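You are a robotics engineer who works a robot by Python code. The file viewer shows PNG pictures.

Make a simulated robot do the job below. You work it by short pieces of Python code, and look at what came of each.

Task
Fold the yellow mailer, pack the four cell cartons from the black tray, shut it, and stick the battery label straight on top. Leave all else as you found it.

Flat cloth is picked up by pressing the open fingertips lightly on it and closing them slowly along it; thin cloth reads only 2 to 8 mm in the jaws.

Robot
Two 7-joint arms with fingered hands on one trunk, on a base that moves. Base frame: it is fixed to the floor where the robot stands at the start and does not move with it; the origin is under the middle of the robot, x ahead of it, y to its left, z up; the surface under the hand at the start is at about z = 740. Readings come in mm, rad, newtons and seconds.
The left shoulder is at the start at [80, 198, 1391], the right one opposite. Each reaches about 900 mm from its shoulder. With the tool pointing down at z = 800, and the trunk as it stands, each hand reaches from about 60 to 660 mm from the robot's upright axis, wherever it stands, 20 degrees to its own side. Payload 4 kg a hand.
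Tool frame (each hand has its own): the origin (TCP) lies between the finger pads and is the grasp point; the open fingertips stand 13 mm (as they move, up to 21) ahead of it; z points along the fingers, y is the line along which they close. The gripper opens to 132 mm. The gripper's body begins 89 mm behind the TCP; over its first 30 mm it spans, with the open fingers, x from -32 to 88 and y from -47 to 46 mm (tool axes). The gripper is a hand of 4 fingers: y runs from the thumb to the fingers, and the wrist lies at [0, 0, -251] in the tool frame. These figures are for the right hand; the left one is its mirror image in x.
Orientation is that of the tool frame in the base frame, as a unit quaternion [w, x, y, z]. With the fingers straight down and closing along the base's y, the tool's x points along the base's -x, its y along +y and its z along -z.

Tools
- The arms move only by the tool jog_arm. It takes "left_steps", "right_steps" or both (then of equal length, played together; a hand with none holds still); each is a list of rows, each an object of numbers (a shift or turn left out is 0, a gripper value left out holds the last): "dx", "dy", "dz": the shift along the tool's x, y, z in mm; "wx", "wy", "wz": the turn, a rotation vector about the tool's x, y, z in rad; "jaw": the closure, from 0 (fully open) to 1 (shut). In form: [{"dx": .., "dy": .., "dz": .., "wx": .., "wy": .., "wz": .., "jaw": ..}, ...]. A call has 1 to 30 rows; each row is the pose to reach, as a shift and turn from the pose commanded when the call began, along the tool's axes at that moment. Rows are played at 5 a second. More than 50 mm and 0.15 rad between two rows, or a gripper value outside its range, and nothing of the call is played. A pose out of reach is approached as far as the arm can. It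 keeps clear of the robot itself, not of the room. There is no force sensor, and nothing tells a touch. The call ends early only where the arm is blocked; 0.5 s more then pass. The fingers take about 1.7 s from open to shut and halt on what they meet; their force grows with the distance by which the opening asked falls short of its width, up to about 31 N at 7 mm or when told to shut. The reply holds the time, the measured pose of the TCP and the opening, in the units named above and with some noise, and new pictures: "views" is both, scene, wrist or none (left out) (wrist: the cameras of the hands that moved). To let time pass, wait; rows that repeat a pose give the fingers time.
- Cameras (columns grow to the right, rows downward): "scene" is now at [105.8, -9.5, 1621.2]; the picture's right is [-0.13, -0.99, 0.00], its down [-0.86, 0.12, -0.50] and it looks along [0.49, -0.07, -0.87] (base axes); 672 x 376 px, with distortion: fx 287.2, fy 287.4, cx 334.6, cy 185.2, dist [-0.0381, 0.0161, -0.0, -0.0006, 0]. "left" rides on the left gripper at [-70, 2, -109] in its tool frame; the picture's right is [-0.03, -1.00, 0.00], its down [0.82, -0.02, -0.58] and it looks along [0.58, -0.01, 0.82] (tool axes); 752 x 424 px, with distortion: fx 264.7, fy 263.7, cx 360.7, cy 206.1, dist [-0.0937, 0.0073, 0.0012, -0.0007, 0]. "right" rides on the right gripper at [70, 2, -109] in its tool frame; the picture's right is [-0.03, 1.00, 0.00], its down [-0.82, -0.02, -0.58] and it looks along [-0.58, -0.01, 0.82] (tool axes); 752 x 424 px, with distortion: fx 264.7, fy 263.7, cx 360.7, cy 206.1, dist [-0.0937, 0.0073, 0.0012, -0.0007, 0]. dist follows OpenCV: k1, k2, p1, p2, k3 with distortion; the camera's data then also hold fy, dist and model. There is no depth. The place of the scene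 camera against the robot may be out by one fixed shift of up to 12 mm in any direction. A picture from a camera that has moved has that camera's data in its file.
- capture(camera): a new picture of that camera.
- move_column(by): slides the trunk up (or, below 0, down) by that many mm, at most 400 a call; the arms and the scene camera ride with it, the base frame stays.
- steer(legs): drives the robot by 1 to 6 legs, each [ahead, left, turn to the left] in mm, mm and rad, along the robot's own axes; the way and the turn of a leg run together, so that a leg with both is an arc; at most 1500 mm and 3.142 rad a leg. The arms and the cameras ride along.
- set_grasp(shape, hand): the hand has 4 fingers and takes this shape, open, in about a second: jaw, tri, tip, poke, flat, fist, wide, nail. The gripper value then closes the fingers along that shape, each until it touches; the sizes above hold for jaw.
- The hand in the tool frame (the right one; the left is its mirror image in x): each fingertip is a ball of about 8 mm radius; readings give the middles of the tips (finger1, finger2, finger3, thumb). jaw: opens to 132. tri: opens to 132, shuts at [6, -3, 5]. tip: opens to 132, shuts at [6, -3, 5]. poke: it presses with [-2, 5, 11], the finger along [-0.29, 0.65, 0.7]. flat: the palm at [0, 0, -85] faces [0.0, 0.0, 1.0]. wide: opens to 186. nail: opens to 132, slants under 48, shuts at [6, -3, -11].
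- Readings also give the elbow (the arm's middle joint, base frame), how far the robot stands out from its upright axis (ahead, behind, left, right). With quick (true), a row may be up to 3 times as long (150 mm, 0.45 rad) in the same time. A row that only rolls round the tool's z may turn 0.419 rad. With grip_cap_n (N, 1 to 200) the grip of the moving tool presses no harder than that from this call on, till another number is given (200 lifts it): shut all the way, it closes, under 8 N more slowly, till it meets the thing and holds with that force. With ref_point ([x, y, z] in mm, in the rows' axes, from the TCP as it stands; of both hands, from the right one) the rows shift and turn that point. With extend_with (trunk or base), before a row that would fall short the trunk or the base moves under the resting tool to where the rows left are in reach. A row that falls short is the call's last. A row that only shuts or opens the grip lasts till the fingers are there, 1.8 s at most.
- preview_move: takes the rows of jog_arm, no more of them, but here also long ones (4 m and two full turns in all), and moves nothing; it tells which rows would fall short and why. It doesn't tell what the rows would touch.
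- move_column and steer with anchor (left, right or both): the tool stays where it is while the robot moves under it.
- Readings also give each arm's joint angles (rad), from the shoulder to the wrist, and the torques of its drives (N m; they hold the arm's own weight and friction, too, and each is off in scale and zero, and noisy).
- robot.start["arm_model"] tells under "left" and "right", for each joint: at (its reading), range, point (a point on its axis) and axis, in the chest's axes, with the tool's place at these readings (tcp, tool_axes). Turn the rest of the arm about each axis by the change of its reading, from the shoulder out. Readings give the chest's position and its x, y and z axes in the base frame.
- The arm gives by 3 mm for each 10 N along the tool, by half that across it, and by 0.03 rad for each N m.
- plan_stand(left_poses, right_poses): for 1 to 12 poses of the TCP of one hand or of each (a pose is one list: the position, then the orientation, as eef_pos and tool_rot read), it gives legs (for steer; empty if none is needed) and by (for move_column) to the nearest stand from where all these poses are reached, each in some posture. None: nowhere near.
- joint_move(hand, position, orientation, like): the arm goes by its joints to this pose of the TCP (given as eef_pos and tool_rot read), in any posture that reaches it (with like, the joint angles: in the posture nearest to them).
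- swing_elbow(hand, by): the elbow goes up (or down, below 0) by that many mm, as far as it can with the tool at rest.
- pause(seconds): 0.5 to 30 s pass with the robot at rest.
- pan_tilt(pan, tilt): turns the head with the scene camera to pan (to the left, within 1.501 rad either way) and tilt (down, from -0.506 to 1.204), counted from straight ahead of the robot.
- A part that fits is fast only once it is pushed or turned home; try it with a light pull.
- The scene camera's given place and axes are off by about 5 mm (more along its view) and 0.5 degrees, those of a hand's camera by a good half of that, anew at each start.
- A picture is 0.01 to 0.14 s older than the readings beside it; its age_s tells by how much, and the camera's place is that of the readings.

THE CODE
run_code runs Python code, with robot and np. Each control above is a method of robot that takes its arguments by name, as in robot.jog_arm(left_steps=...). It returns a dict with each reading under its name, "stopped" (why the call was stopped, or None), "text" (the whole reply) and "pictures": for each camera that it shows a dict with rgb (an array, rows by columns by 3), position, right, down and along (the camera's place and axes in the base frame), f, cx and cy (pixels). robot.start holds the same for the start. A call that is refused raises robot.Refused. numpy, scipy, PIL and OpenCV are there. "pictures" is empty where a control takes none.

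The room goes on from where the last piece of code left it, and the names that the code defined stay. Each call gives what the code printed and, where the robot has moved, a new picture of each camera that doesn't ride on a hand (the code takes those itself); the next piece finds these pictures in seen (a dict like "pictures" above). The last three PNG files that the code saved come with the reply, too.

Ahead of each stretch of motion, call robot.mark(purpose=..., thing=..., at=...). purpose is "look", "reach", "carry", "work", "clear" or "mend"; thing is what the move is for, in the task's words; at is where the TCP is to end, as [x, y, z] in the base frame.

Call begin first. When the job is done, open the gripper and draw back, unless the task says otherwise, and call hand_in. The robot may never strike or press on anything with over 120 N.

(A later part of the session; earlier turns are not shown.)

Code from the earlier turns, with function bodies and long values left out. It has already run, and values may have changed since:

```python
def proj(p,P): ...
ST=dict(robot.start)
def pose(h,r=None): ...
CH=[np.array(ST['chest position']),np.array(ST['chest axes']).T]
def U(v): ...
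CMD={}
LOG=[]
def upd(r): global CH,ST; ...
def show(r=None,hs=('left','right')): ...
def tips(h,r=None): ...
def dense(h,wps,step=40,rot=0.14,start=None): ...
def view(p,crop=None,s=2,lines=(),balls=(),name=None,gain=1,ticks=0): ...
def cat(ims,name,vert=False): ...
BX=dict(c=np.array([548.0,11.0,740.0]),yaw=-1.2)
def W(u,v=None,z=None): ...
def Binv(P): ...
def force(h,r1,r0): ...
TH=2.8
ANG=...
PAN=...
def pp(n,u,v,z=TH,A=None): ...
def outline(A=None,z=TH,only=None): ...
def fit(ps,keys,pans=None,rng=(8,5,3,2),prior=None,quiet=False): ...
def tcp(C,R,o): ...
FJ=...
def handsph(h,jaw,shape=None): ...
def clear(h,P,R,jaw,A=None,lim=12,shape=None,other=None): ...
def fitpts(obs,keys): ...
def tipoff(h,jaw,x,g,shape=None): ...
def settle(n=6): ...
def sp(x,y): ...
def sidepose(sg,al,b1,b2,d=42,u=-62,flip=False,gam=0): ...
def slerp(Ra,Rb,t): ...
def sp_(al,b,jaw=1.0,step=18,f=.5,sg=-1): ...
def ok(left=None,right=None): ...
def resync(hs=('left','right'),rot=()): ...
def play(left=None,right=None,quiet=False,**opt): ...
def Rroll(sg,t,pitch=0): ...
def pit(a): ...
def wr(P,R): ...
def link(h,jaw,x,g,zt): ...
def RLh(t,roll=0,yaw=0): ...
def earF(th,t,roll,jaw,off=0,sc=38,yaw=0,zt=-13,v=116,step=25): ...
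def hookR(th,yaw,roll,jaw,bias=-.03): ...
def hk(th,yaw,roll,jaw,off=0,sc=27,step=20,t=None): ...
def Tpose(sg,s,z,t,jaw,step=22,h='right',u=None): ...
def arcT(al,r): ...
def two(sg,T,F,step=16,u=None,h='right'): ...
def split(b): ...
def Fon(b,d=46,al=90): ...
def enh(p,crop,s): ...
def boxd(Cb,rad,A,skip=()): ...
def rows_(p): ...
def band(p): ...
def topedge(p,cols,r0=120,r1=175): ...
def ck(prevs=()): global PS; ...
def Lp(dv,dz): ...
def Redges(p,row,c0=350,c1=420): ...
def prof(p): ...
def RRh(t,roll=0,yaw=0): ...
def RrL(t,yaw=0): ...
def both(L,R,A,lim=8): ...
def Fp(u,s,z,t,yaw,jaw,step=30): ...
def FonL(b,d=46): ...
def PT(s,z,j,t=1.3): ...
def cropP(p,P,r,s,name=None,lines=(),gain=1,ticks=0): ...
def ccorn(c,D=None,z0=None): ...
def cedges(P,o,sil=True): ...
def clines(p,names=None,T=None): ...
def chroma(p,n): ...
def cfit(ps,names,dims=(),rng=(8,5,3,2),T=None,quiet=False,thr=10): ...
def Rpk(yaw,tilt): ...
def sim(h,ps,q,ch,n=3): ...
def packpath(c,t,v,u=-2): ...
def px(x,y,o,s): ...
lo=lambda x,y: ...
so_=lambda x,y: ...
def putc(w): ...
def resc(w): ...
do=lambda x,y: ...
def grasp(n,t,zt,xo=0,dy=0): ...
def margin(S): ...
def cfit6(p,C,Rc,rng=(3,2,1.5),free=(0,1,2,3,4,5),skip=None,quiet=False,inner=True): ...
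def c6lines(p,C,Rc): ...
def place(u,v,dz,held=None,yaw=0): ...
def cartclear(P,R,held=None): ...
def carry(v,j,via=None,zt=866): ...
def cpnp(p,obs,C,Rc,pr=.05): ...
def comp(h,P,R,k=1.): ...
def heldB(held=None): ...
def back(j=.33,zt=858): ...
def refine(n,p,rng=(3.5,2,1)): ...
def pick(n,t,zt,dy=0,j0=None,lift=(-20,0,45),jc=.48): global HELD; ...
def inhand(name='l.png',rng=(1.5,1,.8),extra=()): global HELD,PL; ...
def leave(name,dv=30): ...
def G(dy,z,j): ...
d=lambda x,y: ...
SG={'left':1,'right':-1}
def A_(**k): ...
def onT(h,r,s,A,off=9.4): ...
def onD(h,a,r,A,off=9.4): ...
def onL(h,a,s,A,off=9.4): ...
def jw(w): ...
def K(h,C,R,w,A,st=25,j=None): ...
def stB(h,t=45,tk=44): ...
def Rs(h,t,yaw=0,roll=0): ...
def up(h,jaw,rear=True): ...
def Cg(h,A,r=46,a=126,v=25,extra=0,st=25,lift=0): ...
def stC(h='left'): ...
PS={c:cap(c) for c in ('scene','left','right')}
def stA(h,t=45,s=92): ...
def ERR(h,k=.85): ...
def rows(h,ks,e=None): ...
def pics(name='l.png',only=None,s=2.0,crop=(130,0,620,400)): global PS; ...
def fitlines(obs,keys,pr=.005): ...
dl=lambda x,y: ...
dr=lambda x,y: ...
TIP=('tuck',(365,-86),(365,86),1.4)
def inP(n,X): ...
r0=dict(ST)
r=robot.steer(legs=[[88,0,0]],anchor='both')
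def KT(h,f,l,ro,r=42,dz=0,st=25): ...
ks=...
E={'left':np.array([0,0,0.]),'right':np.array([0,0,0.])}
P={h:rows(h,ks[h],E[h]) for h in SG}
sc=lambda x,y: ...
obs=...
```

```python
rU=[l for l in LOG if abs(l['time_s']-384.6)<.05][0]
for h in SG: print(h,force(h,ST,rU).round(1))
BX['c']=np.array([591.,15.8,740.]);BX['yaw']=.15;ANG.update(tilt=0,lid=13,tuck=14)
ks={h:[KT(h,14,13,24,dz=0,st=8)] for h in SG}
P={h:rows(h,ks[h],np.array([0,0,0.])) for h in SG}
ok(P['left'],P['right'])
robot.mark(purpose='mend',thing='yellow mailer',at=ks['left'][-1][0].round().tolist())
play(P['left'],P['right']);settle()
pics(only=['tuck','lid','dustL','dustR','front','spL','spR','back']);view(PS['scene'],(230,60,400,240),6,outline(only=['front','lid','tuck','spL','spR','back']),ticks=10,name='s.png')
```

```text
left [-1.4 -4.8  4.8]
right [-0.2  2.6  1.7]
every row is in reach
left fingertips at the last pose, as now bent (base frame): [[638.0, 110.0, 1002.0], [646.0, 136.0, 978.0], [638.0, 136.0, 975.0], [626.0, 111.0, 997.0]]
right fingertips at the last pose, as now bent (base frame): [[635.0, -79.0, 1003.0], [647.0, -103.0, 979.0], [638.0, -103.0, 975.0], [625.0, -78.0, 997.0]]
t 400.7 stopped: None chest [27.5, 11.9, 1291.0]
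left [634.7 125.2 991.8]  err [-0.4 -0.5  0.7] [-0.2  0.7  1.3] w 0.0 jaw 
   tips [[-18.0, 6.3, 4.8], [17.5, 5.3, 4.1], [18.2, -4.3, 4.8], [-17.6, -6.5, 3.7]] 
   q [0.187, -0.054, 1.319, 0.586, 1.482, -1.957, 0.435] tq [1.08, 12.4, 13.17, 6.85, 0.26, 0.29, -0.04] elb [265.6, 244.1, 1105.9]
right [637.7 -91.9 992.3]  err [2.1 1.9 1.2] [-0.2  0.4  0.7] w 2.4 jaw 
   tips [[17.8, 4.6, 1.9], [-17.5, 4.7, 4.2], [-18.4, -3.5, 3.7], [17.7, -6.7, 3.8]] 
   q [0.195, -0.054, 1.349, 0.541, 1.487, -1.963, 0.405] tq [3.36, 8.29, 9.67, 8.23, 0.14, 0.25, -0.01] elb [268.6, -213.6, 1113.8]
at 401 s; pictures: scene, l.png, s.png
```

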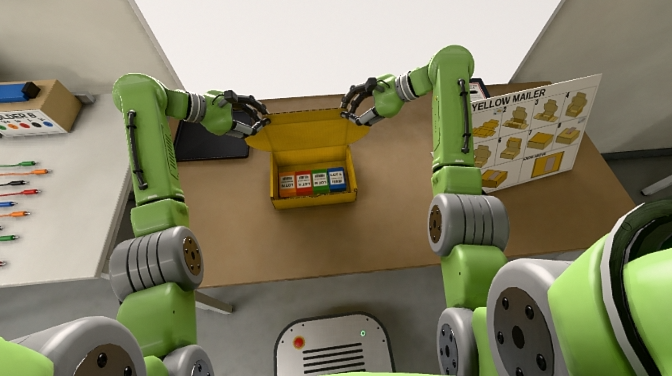

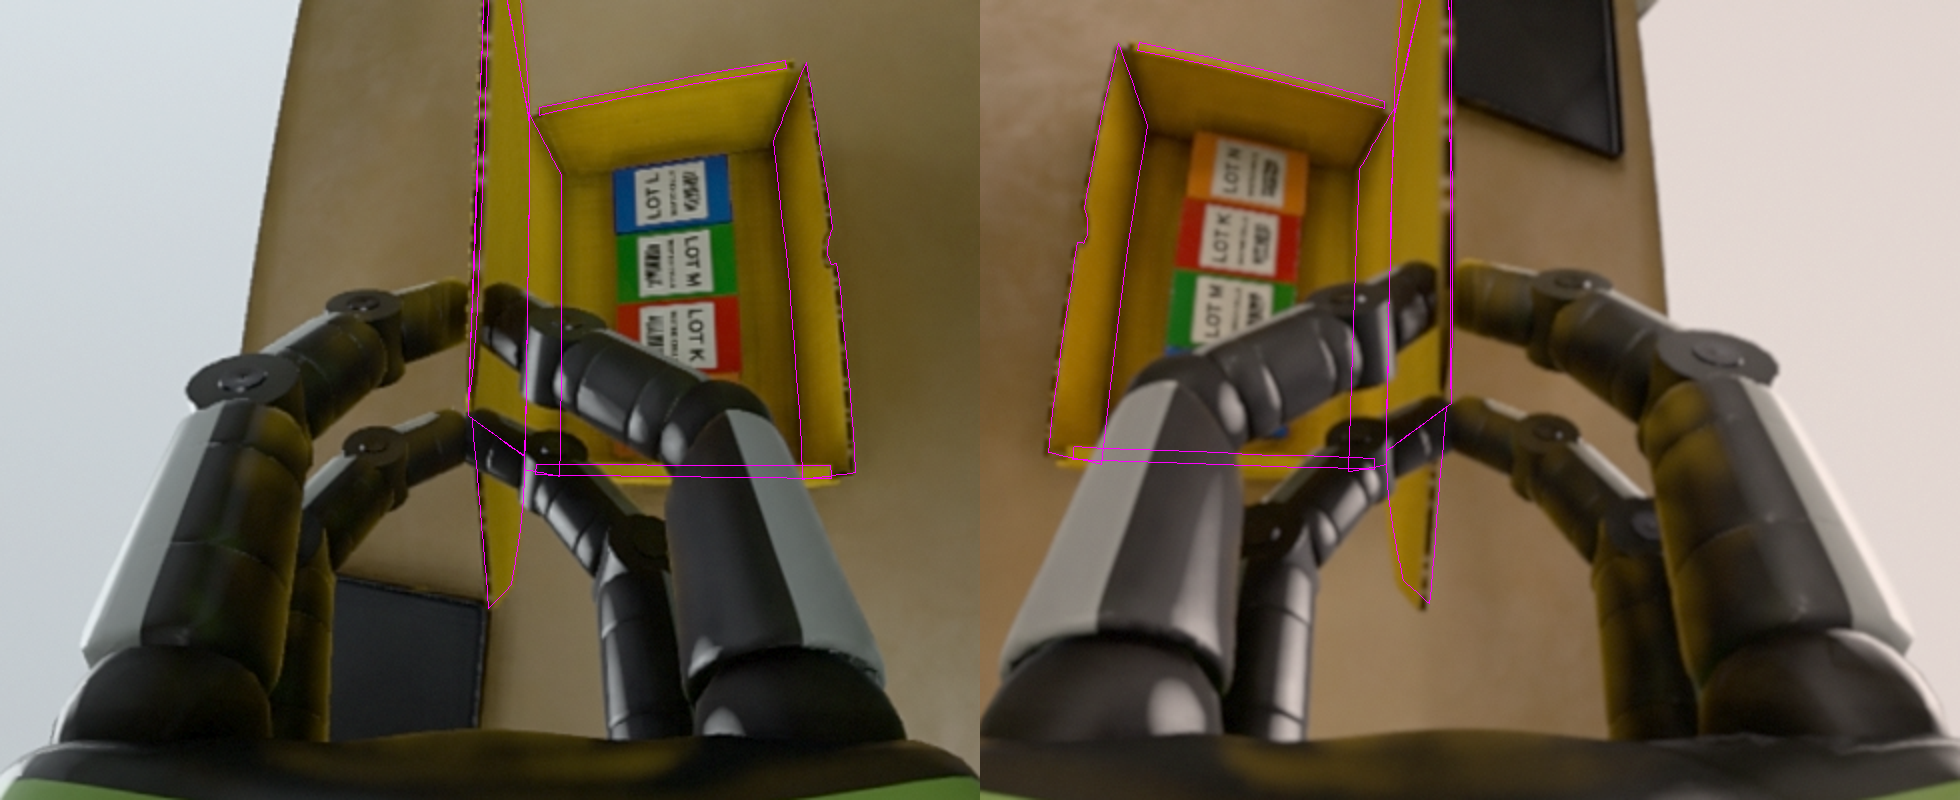

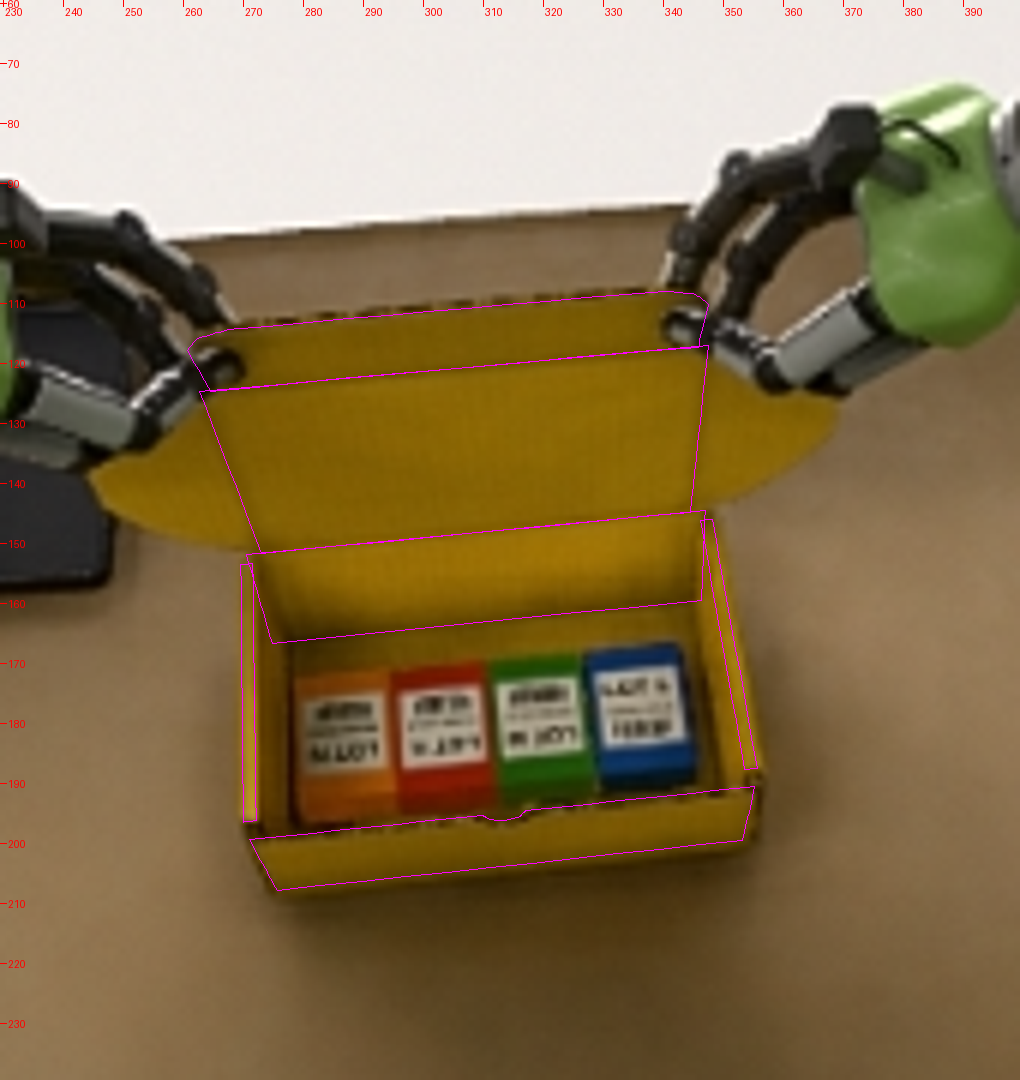

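```python
def cardclear(h,P,R,j):
    C,rad,nm=handsph(h,j);X=C@R.T+P;a=np.array([474,-418,740.]);b=np.array([618,-389,1007.]);ev=U([-.2,-1,0]);eu=U((b-a)-((b-a)@ev)*ev)
    best=1e9
    for ev in (U([-.25,-1,0]),U([.25,-1,0]),U([0,-1,0])):
        G_=np.array([a+(b-a)*s+ev*t for s in np.linspace(0,1,25) for t in np.linspace(0,440,30)]+[b+(np.array([662,-389,740.])-b)*s+ev*t for s in np.linspace(0,1,20) for t in np.linspace(0,440,30)])
        best=min(best,(np.linalg.norm(X[:,None]-G_,axis=2).min(1)-rad).min())
    return round(best)
def TOP(h,z,u=-14,s=116.5,w=62,t=45,st=25):
    R=Rs(h,t);o=tipoff(h,jw(w),-18*SG[h],1);o[1]=0
    return (tcp(W(u,SG[h]*s,z),R,o),R,jw(w),st)
P0,R0_=CMD['right']
Rr=[(P0,R0_,.9),(P0,R0_,.8),(P0,R0_,.8),(P0,R0_,.8)]
Rr+=dense('right',[(P0+R0_@[0,0,-42],R0_,.8,22),([580,-138,985],Rs('right',44,0,12),.72,35),([572,-122,900],Rs('right',44,0,3),.58,40),TOP('right',102,st=35)],start=Rr[-1])
for l in Rr[3:]: print(l[0].round(),clear('right',*l,ANG,14,other=(*CMD['left'],1)),cardclear('right',*l))
print(margin(sim('right',Rr,ST['right_joint angles'],CH)))
ok(None,Rr)
robot.mark(purpose='reach',thing='right wall of the yellow mailer',at=TOP('right',85.3)[0].round().tolist())
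play(None,Rr);settle();print(Binv(tips('right')).round(1))
pics(only=['tuck','lid','dustL','dustR','front','spL','spR','back'])
```

```text
[636. -94. 991.] ['tuck:F+d(out) 11', 'tuck:T+d(in) 13'] 133
[ 630. -109. 1005.] ['tuck:F+d(out) 12', 'tuck:T+d(in) 14'] 136
[ 624. -124. 1018.] [] 140
[ 602. -131. 1002.] [] 132
[ 580. -138.  985.] [] 124
[ 577. -133.  957.] [] 103
[ 575. -127.  928.] [] 84
[ 572. -122.  900.] [] 69
[ 575. -119.  866.] [] 52
[ 577. -117.  833.] ['sideR:F-d(out) 12', 'sideR:T-d(out) 12', 'spR:F-d(out) 13', 'spR:T-d(out) 13'] 44
0.5797402325129322
every row is in reach
right fingertips at the last pose, as now bent (base frame): [[582.0, -103.0, 844.0], [582.0, -127.0, 817.0], [573.0, -127.0, 817.0], [570.0, -102.0, 843.0]]
t 405.0 stopped: None chest [29.3, 11.8, 1287.9]
right [ 575.5 -118.5  831.8]  err [-1.8 -1.5 -1. ] [-0.   0.4  0.8] w 61.3 jaw 
   tips [[18.0, 37.9, 5.4], [-18.3, 38.4, 5.0], [-17.9, -38.9, 5.5], [17.5, -38.6, 5.1]] 
   q [0.243, 0.093, 1.023, 0.353, 1.454, -2.059, 0.45] tq [1.08, 8.55, 9.29, 7.78, 0.71, 0.25, 0.1] elb [285.6, -228.7, 1080.5]
[[  21.9 -117.2  100.4]
 [  22.6 -143.1   75.1]
 [ -54.7 -143.6   75.5]
 [ -54.6 -118.8  100.8]]
at 405 s; pictures: scene, l.png
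```

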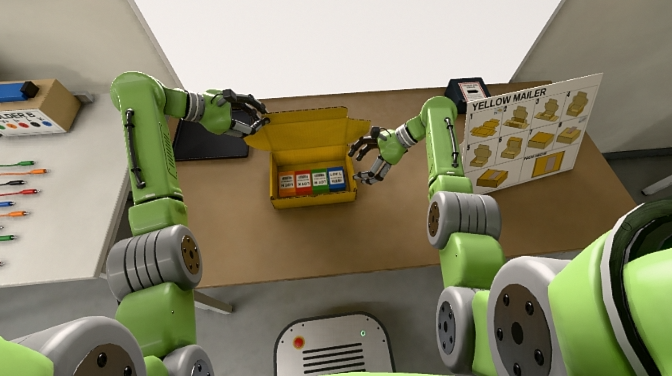

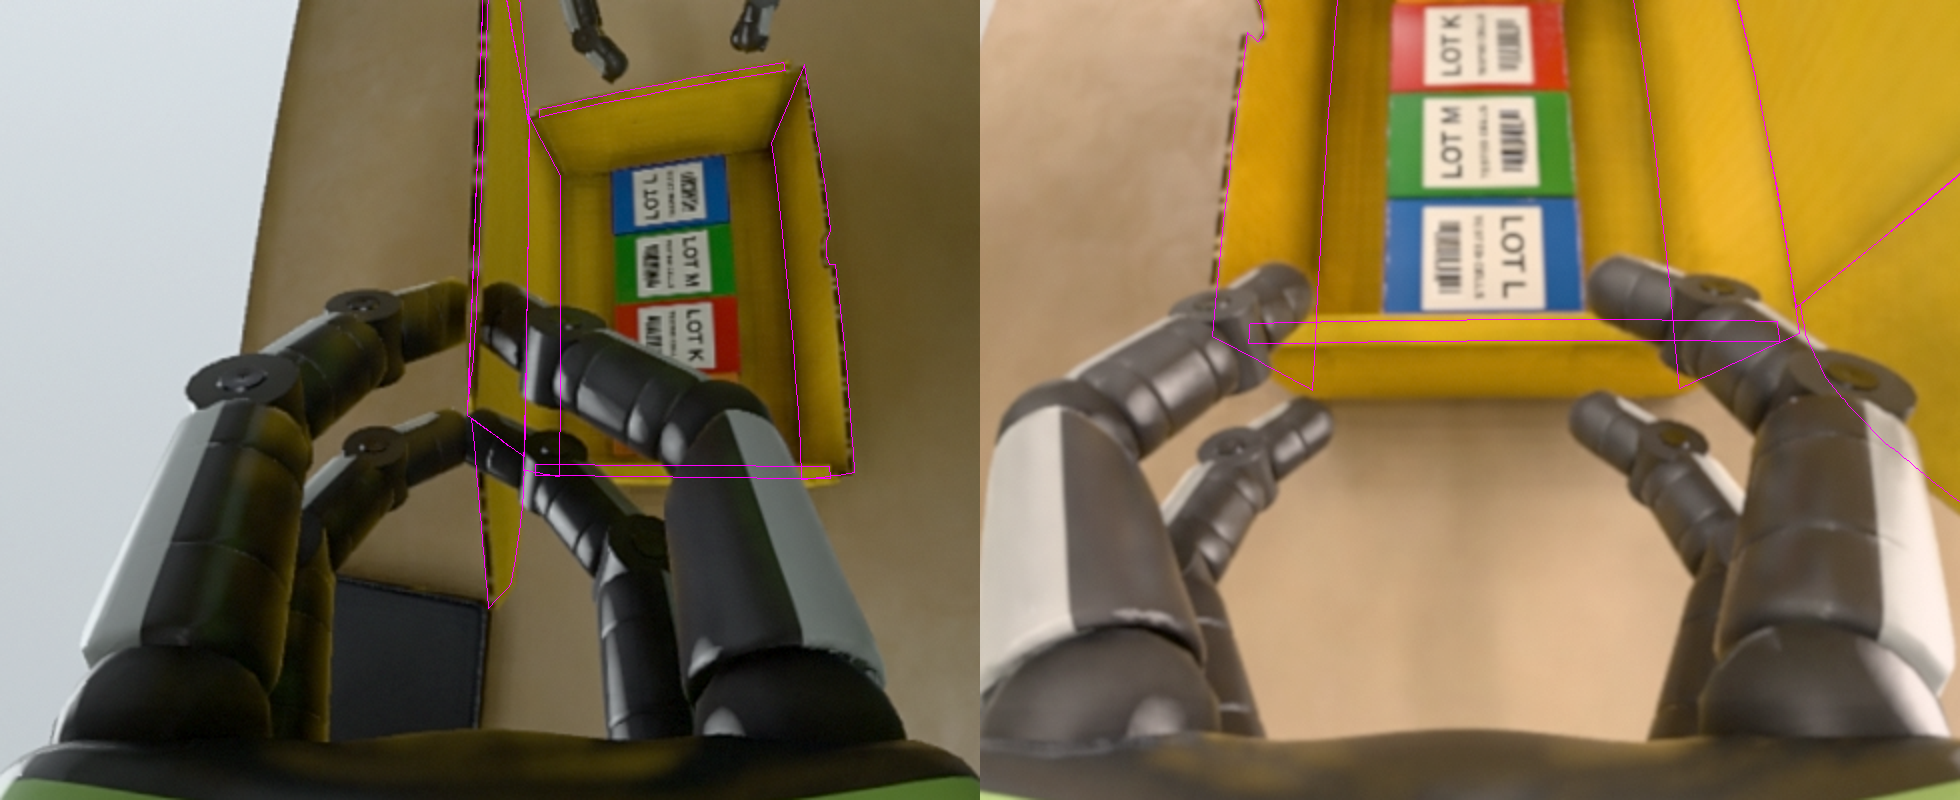

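```python
r0=dict(ST)
Rr=dense('right',[TOP('right',88,s=115,st=15),TOP('right',75,s=115,st=7)])
robot.mark(purpose='work',thing='right wall of the yellow mailer',at=TOP('right',85.3)[0].round().tolist())
play(None,Rr);print(force('right',ST,r0).round(1),Binv(tips('right')).round(1))
ks=[KT('left',f,l,ro,r=41,st=6) for f,l,ro in ((32,11,52),(50,10,68),(70,10,78))]
L=rows('left',ks,np.zeros(3));S=sim('left',L,ST['left_joint angles'],CH);print(len(L),margin(S),S[-1].round(2),clear('left',*ks[-1][:3],ks[-1][4],10));ok(L)
robot.mark(purpose='work',thing='tuck flap of the yellow mailer',at=ks[-1][0].round().tolist())
play(L);settle();print((pose('left')[0]-ks[-1][0]).round(1))
ANG.update(tuck=70,lid=10)
pics(only=['tuck','lid','dustL','dustR','front','spL','spR','back']);view(PS['scene'],(230,60,400,240),6,outline(only=['front','lid','tuck','spL','spR','back']),ticks=10,name='s.png')
```

```text
t 406.1 stopped: None chest [24.8, 11.1, 1289.0]
right [ 577.8 -115.3  814.5]  err [0.5 0.2 8.7] [ 0.5 -0.5  0.4] w 62.1 jaw 
   tips [[18.0, 36.5, 4.0], [-18.3, 38.4, 5.0], [-17.9, -38.9, 5.5], [19.5, -40.4, 4.8]] 
   q [0.241, 0.133, 0.934, 0.354, 1.426, -1.993, 0.379] tq [2.15, 4.45, 4.6, 2.97, -1.82, -0.33, 0.02] elb [289.4, -228.9, 1074.3]
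[-1.5  2.  13.3] [[  22.8 -115.4   84.8]
 [  25.  -140.1   58.3]
 [ -52.3 -139.9   57.6]
 [ -54.1 -114.2   84.7]]
9 0.3116354018585051 [ 0.25 -0.41  0.99  1.08  1.7  -1.27 -0.88  0.  ] ['lid:T+d(in) 10', 'tuck:F-d(out) -2', 'tuck:T-d(in) -0', 'dustL:T+d(in) 8']
every row is in reach
left fingertips at the last pose, as now bent (base frame): [[618.0, 110.0, 976.0], [642.0, 136.0, 970.0], [640.0, 136.0, 962.0], [616.0, 110.0, 965.0]]
t 408.4 stopped: None chest [22.6, 11.0, 1288.1]
left [623.8 127.3 977.1]  err [-1.8  1.6  7.7] [-0.5  0.8  1. ] w 0.0 jaw 
   tips [[-18.7, 8.3, 5.8], [17.5, 5.3, 4.1], [18.2, -4.3, 4.8], [-19.3, -4.0, 1.4]] 
   q [0.246, -0.44, 1.007, 1.122, 1.681, -1.257, -0.834] tq [0.63, 4.85, 7.56, 3.81, -1.17, 0.21, -0.27] elb [151.0, 223.4, 1013.8]
[-1.8  1.6  7.7]
at 408 s; pictures: scene, l.png, s.png
```

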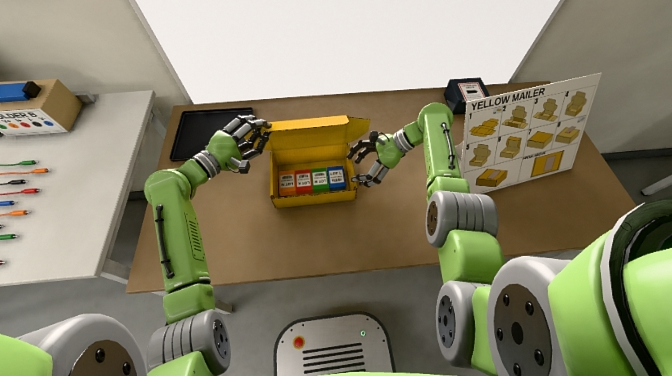

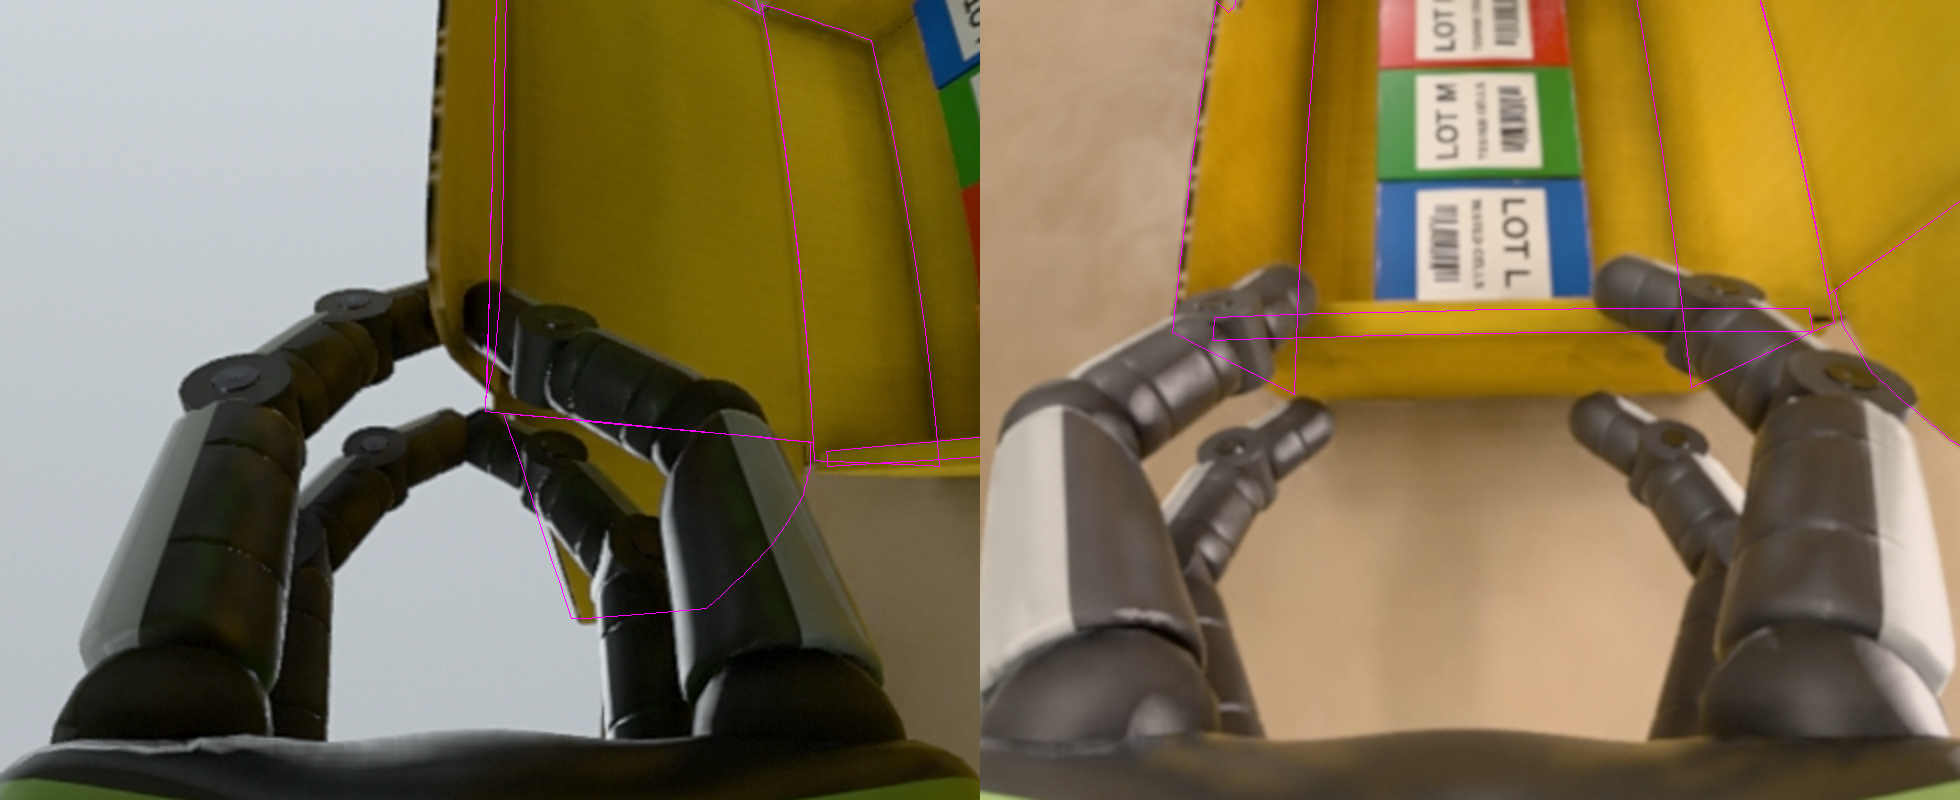

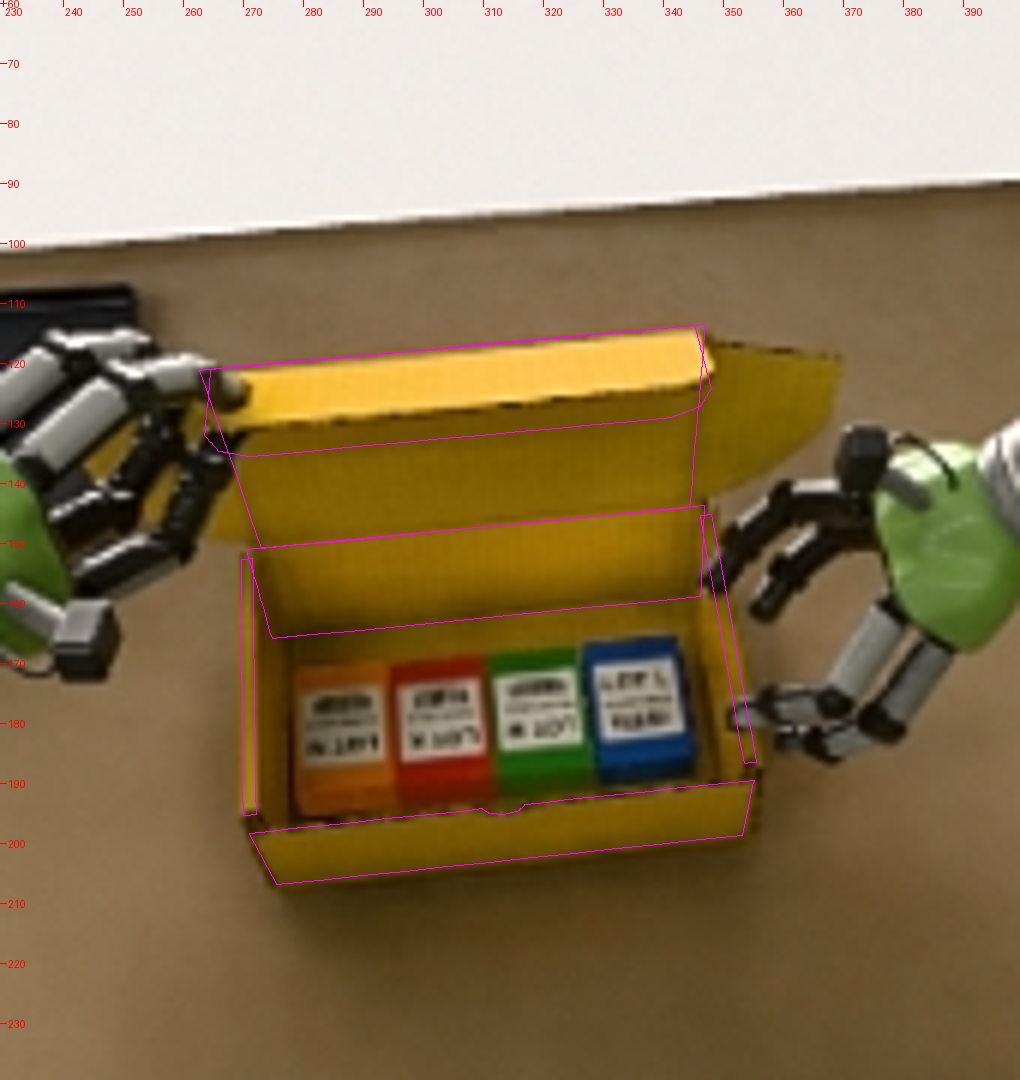

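```python
Rr=[TOP('right',71,s=115)[:3]]
def KF(h,f,l,ro,r,w,st=8,s=93.5):
    A=A_(tuck=f,lid=l);return K(h,onT(h,r,s,A,8.5),Rs(h,45,0,ro),w,A,st)
ks=[KT('left',f,l,ro,r=41,st=8) for f,l,ro in ((88,5,86),(110,2,92))]
k2=[KF('left',112,2,92,41,16),KF('left',112,2,92,41,30),KF('left',126,3,90,43,42),KF('left',140,5,88,45,46)]
L=rows('left',ks+[k2[0],k2[0],k2[1],k2[1]]+k2[2:],np.zeros(3));S=sim('left',L,ST['left_joint angles'],CH);print(len(L),margin(S),S[-1].round(2))
for k in ks+k2: print(k[0].round(),clear('left',*k[:3],A_(tuck=k[4]['tuck'],lid=k[4]['lid']),10))
ok(L,Rr)
robot.mark(purpose='work',thing='tuck flap of the yellow mailer',at=k2[-1][0].round().tolist())
play(L,Rr);settle();print((pose('left')[0]-k2[-1][0]).round(1))
ANG.update(tuck=128,lid=4)
pics(only=['tuck','lid','dustL','dustR','front','spL','spR','back']);view(PS['scene'],(230,60,400,240),6,outline(only=['front','lid','tuck','spL','spR','back']),ticks=10,name='s.png')
```

```text
14 0.36257896150835606 [ 0.24 -0.18  0.68  0.91  1.97 -1.22 -1.38  0.01]
[637. 126. 962.] ['lid:F+d(in) 10', 'lid:T+d(in) 10', 'tuck:F-d(out) -2', 'tuck:T-d(in) -0', 'dustL:T+d(in) 7']
[645. 126. 949.] ['lid:F+d(in) 9', 'lid:T+d(in) 8', 'tuck:F-d(out) -2', 'tuck:T-d(in) -1', 'dustL:F+d(in) 6', 'dustL:T+d(in) 5']
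[645. 126. 941.] ['lid:F+d(in) 9', 'lid:T+d(in) 7', 'tuck:F-d(out) -1', 'dustL:F+d(in) 6', 'dustL:T+d(in) 4']
[646. 126. 934.] ['lid:F+d(in) 9', 'lid:T+d(in) 6', 'tuck:F-d(out) -1', 'dustL:F+d(in) 6', 'dustL:T+d(in) 3']
[644. 126. 916.] ['lid:F+d(in) 8', 'lid:T+d(in) 7', 'tuck:F-d(out) -1', 'dustL:F+d(in) 4', 'dustL:T+d(in) 3']
[642. 126. 902.] ['lid:F+d(in) 4', 'lid:T+d(in) 7', 'tuck:F-d(out) -1', 'dustL:F+d(in) 0', 'dustL:T+d(in) 3']
every row is in reach
left fingertips at the last pose, as now bent (base frame): [[634.0, 109.0, 910.0], [657.0, 136.0, 906.0], [657.0, 136.0, 897.0], [630.0, 110.0, 898.0]]
right fingertips at the last pose, as now bent (base frame): [[616.0, -98.0, 810.0], [615.0, -125.0, 786.0], [538.0, -126.0, 786.0], [538.0, -100.0, 811.0]]
t 411.7 stopped: None chest [22.8, 11.3, 1288.1]
left [639.5 126.9 907.3]  err [-2.9  1.2  5. ] [-0.5  0.3  0.8] w 47.7 jaw 
   tips [[-17.9, 36.2, 5.0], [17.9, 32.2, 5.3], [18.1, -30.8, 5.9], [-18.1, -31.1, 4.7]] 
   q [0.239, -0.22, 0.689, 0.963, 1.96, -1.201, -1.354] tq [0.13, 6.46, 8.85, 5.22, -0.18, 0.62, 0.02] elb [172.5, 227.6, 989.7]
right [ 577.9 -115.8  815. ]  err [ 0.6 -0.3 13.2] [ 0.8 -0.8 -0. ] w 62.0 jaw 
   tips [[17.7, 38.9, 5.5], [-18.3, 38.4, 5.0], [-17.9, -38.9, 5.5], [18.8, -39.0, 4.6]] 
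   q [0.244, 0.143, 0.92, 0.353, 1.428, -1.981, 0.37] tq [1.82, 1.82, 1.99, 0.39, -3.12, -0.95, -0.09] elb [291.8, -228.6, 1071.2]
[-2.9  1.2  5. ]
at 413 s; pictures: scene, l.png, s.png
```

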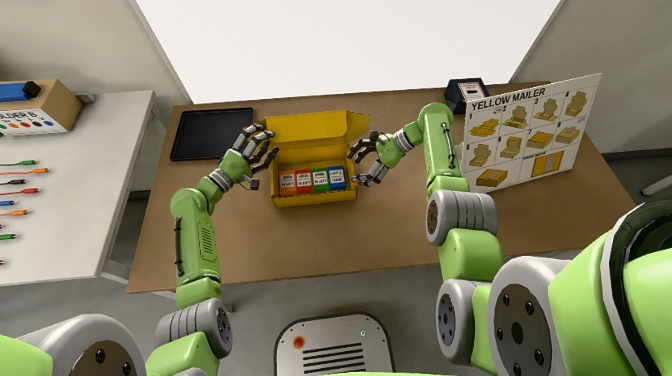

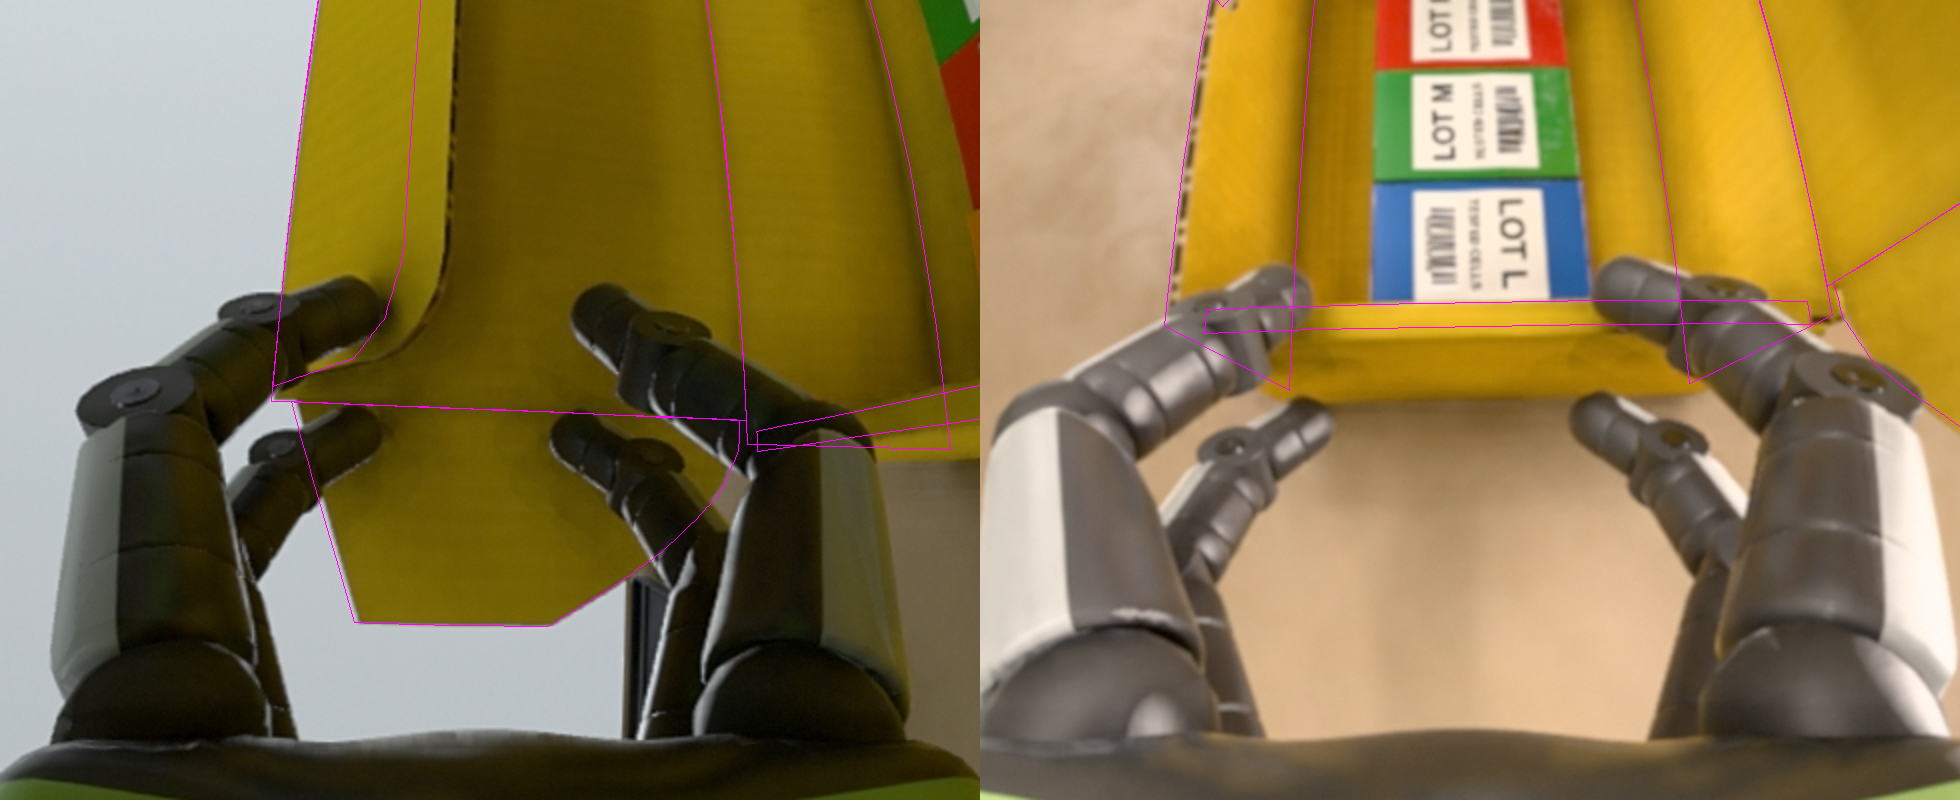

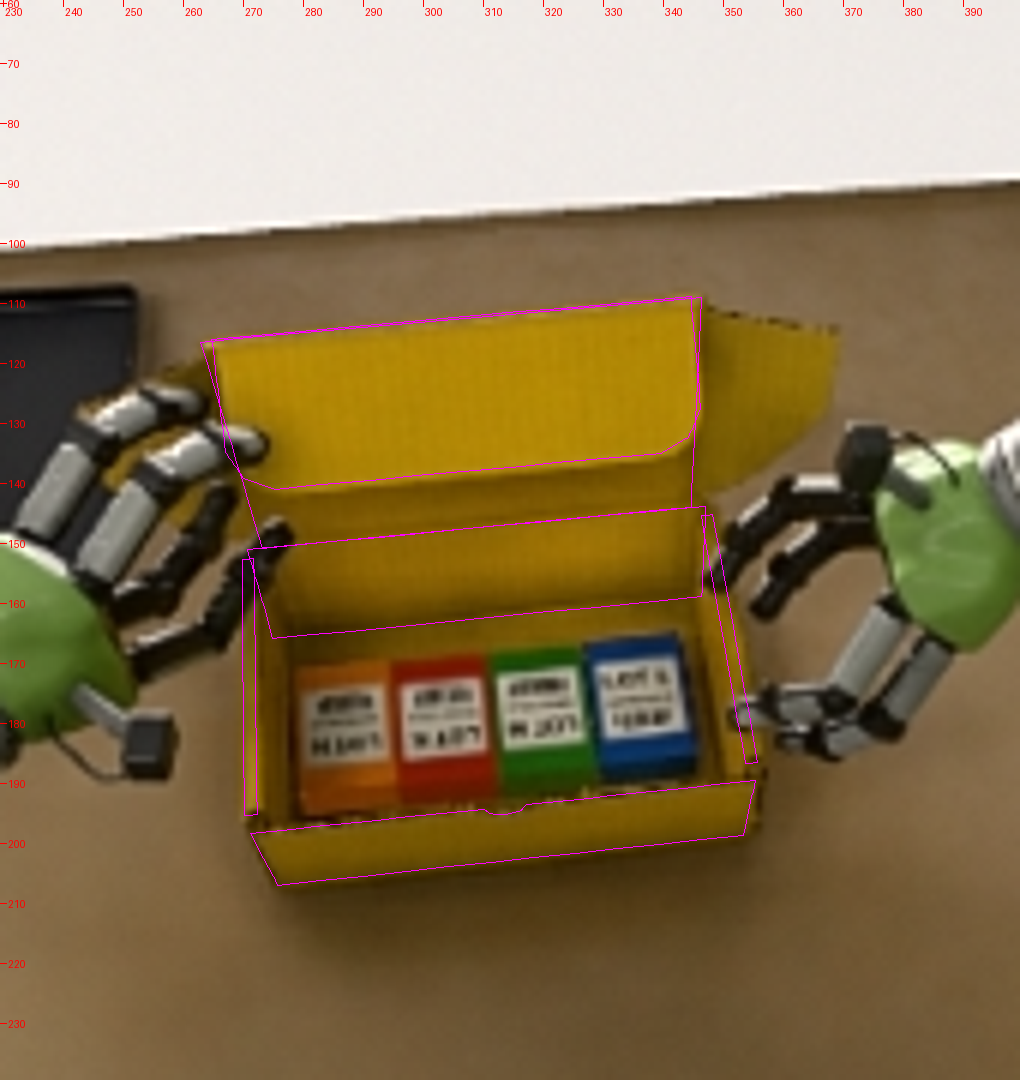

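```python
import inspect
print(ANG);print(BX);print(TH)
for n in PAN: print(n,PAN[n][0],PAN[n][1],PAN[n][2],np.round(np.array(PAN[n][3]),0).tolist())
print(FJ['jaw'])
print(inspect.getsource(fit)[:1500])
```

```text
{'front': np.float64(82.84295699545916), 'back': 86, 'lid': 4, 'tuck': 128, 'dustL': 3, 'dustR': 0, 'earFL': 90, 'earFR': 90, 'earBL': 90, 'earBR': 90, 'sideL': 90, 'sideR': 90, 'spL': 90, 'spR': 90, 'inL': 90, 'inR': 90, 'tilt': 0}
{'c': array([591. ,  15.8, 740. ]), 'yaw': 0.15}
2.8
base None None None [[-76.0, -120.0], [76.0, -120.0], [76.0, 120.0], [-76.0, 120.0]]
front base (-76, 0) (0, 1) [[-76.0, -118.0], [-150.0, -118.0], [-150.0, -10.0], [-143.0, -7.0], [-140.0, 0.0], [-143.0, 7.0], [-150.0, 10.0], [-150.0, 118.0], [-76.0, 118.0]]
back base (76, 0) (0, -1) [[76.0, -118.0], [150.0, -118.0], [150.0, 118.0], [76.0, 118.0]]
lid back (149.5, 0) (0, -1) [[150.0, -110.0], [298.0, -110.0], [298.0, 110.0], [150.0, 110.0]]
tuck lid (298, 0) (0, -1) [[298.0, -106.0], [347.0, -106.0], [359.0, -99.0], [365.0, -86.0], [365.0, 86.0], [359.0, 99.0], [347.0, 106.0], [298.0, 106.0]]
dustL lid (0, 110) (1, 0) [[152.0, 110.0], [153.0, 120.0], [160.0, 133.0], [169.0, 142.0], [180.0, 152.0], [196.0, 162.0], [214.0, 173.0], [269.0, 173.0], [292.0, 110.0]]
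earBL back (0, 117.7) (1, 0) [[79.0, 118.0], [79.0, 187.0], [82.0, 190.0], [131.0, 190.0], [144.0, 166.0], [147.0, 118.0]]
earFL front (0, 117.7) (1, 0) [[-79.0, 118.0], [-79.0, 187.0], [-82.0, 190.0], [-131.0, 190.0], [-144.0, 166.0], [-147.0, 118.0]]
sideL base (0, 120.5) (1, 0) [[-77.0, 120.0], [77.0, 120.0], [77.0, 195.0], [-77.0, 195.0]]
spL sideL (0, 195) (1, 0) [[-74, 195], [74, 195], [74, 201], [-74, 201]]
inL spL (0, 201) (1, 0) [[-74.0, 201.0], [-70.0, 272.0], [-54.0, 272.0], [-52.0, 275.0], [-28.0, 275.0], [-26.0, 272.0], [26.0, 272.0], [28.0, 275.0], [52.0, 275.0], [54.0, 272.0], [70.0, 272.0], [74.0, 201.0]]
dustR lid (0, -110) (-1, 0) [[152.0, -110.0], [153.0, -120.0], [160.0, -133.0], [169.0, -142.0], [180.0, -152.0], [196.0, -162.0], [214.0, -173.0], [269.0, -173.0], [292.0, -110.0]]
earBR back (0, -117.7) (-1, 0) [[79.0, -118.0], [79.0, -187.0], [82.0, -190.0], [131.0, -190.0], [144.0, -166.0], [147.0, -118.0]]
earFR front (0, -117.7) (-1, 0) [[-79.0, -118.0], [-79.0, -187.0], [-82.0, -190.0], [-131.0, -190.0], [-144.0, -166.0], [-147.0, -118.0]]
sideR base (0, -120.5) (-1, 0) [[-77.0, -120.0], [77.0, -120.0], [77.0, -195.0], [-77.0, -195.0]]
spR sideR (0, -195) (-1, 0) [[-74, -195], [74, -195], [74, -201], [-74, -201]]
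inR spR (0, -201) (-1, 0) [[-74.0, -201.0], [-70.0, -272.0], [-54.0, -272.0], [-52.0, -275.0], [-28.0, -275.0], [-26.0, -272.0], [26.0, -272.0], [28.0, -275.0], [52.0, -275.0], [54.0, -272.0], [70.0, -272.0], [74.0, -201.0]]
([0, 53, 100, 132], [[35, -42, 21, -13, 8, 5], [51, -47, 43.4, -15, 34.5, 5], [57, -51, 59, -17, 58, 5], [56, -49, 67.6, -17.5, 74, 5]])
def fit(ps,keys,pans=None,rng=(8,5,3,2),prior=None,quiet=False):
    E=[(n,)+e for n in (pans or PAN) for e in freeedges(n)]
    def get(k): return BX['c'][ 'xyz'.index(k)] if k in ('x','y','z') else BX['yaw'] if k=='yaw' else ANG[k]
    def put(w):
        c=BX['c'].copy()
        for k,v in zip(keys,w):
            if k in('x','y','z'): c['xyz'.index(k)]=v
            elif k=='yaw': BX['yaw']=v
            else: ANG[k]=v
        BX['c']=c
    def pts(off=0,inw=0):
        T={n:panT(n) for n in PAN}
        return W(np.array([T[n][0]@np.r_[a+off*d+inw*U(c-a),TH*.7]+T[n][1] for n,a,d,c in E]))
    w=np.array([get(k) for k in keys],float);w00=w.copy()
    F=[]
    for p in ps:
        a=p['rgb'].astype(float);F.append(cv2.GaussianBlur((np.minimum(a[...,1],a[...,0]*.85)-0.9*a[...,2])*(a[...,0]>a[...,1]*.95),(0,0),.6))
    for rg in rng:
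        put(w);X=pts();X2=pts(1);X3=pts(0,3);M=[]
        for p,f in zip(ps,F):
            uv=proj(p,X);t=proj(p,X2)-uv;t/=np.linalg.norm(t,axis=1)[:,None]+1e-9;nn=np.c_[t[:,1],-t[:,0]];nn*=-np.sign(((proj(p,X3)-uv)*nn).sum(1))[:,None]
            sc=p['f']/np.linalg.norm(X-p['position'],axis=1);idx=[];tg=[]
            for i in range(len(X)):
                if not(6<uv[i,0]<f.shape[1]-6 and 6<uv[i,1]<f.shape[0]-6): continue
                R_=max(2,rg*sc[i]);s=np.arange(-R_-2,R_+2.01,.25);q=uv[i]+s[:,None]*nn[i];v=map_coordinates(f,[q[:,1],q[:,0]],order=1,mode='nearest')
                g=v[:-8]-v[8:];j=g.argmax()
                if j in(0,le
at 413 s; pictures: none, as the robot has not moved
```

```python
pics();view(PS['scene'],(150,60,520,330),3,outline(z=1.4),name='s.png');show()
```

```text
t 411.7 stopped: None chest [22.8, 11.3, 1288.1]
left [639.5 126.9 907.3]  err [-2.9  1.2  5. ] [-0.5  0.3  0.8] w 47.7 jaw 
   tips [[-17.9, 36.2, 5.0], [17.9, 32.2, 5.3], [18.1, -30.8, 5.9], [-18.1, -31.1, 4.7]] 
   q [0.239, -0.22, 0.689, 0.963, 1.96, -1.201, -1.354] tq [0.13, 6.46, 8.85, 5.22, -0.18, 0.62, 0.02] elb [172.5, 227.6, 989.7]
right [ 577.9 -115.8  815. ]  err [ 0.6 -0.3 13.2] [ 0.8 -0.8 -0. ] w 62.0 jaw 
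   tips [[17.7, 38.9, 5.5], [-18.3, 38.4, 5.0], [-17.9, -38.9, 5.5], [18.8, -39.0, 4.6]] 
   q [0.244, 0.143, 0.92, 0.353, 1.428, -1.981, 0.37] tq [1.82, 1.82, 1.99, 0.39, -3.12, -0.95, -0.09] elb [291.8, -228.6, 1071.2]
at 413 s; pictures: l.png, s.png
```

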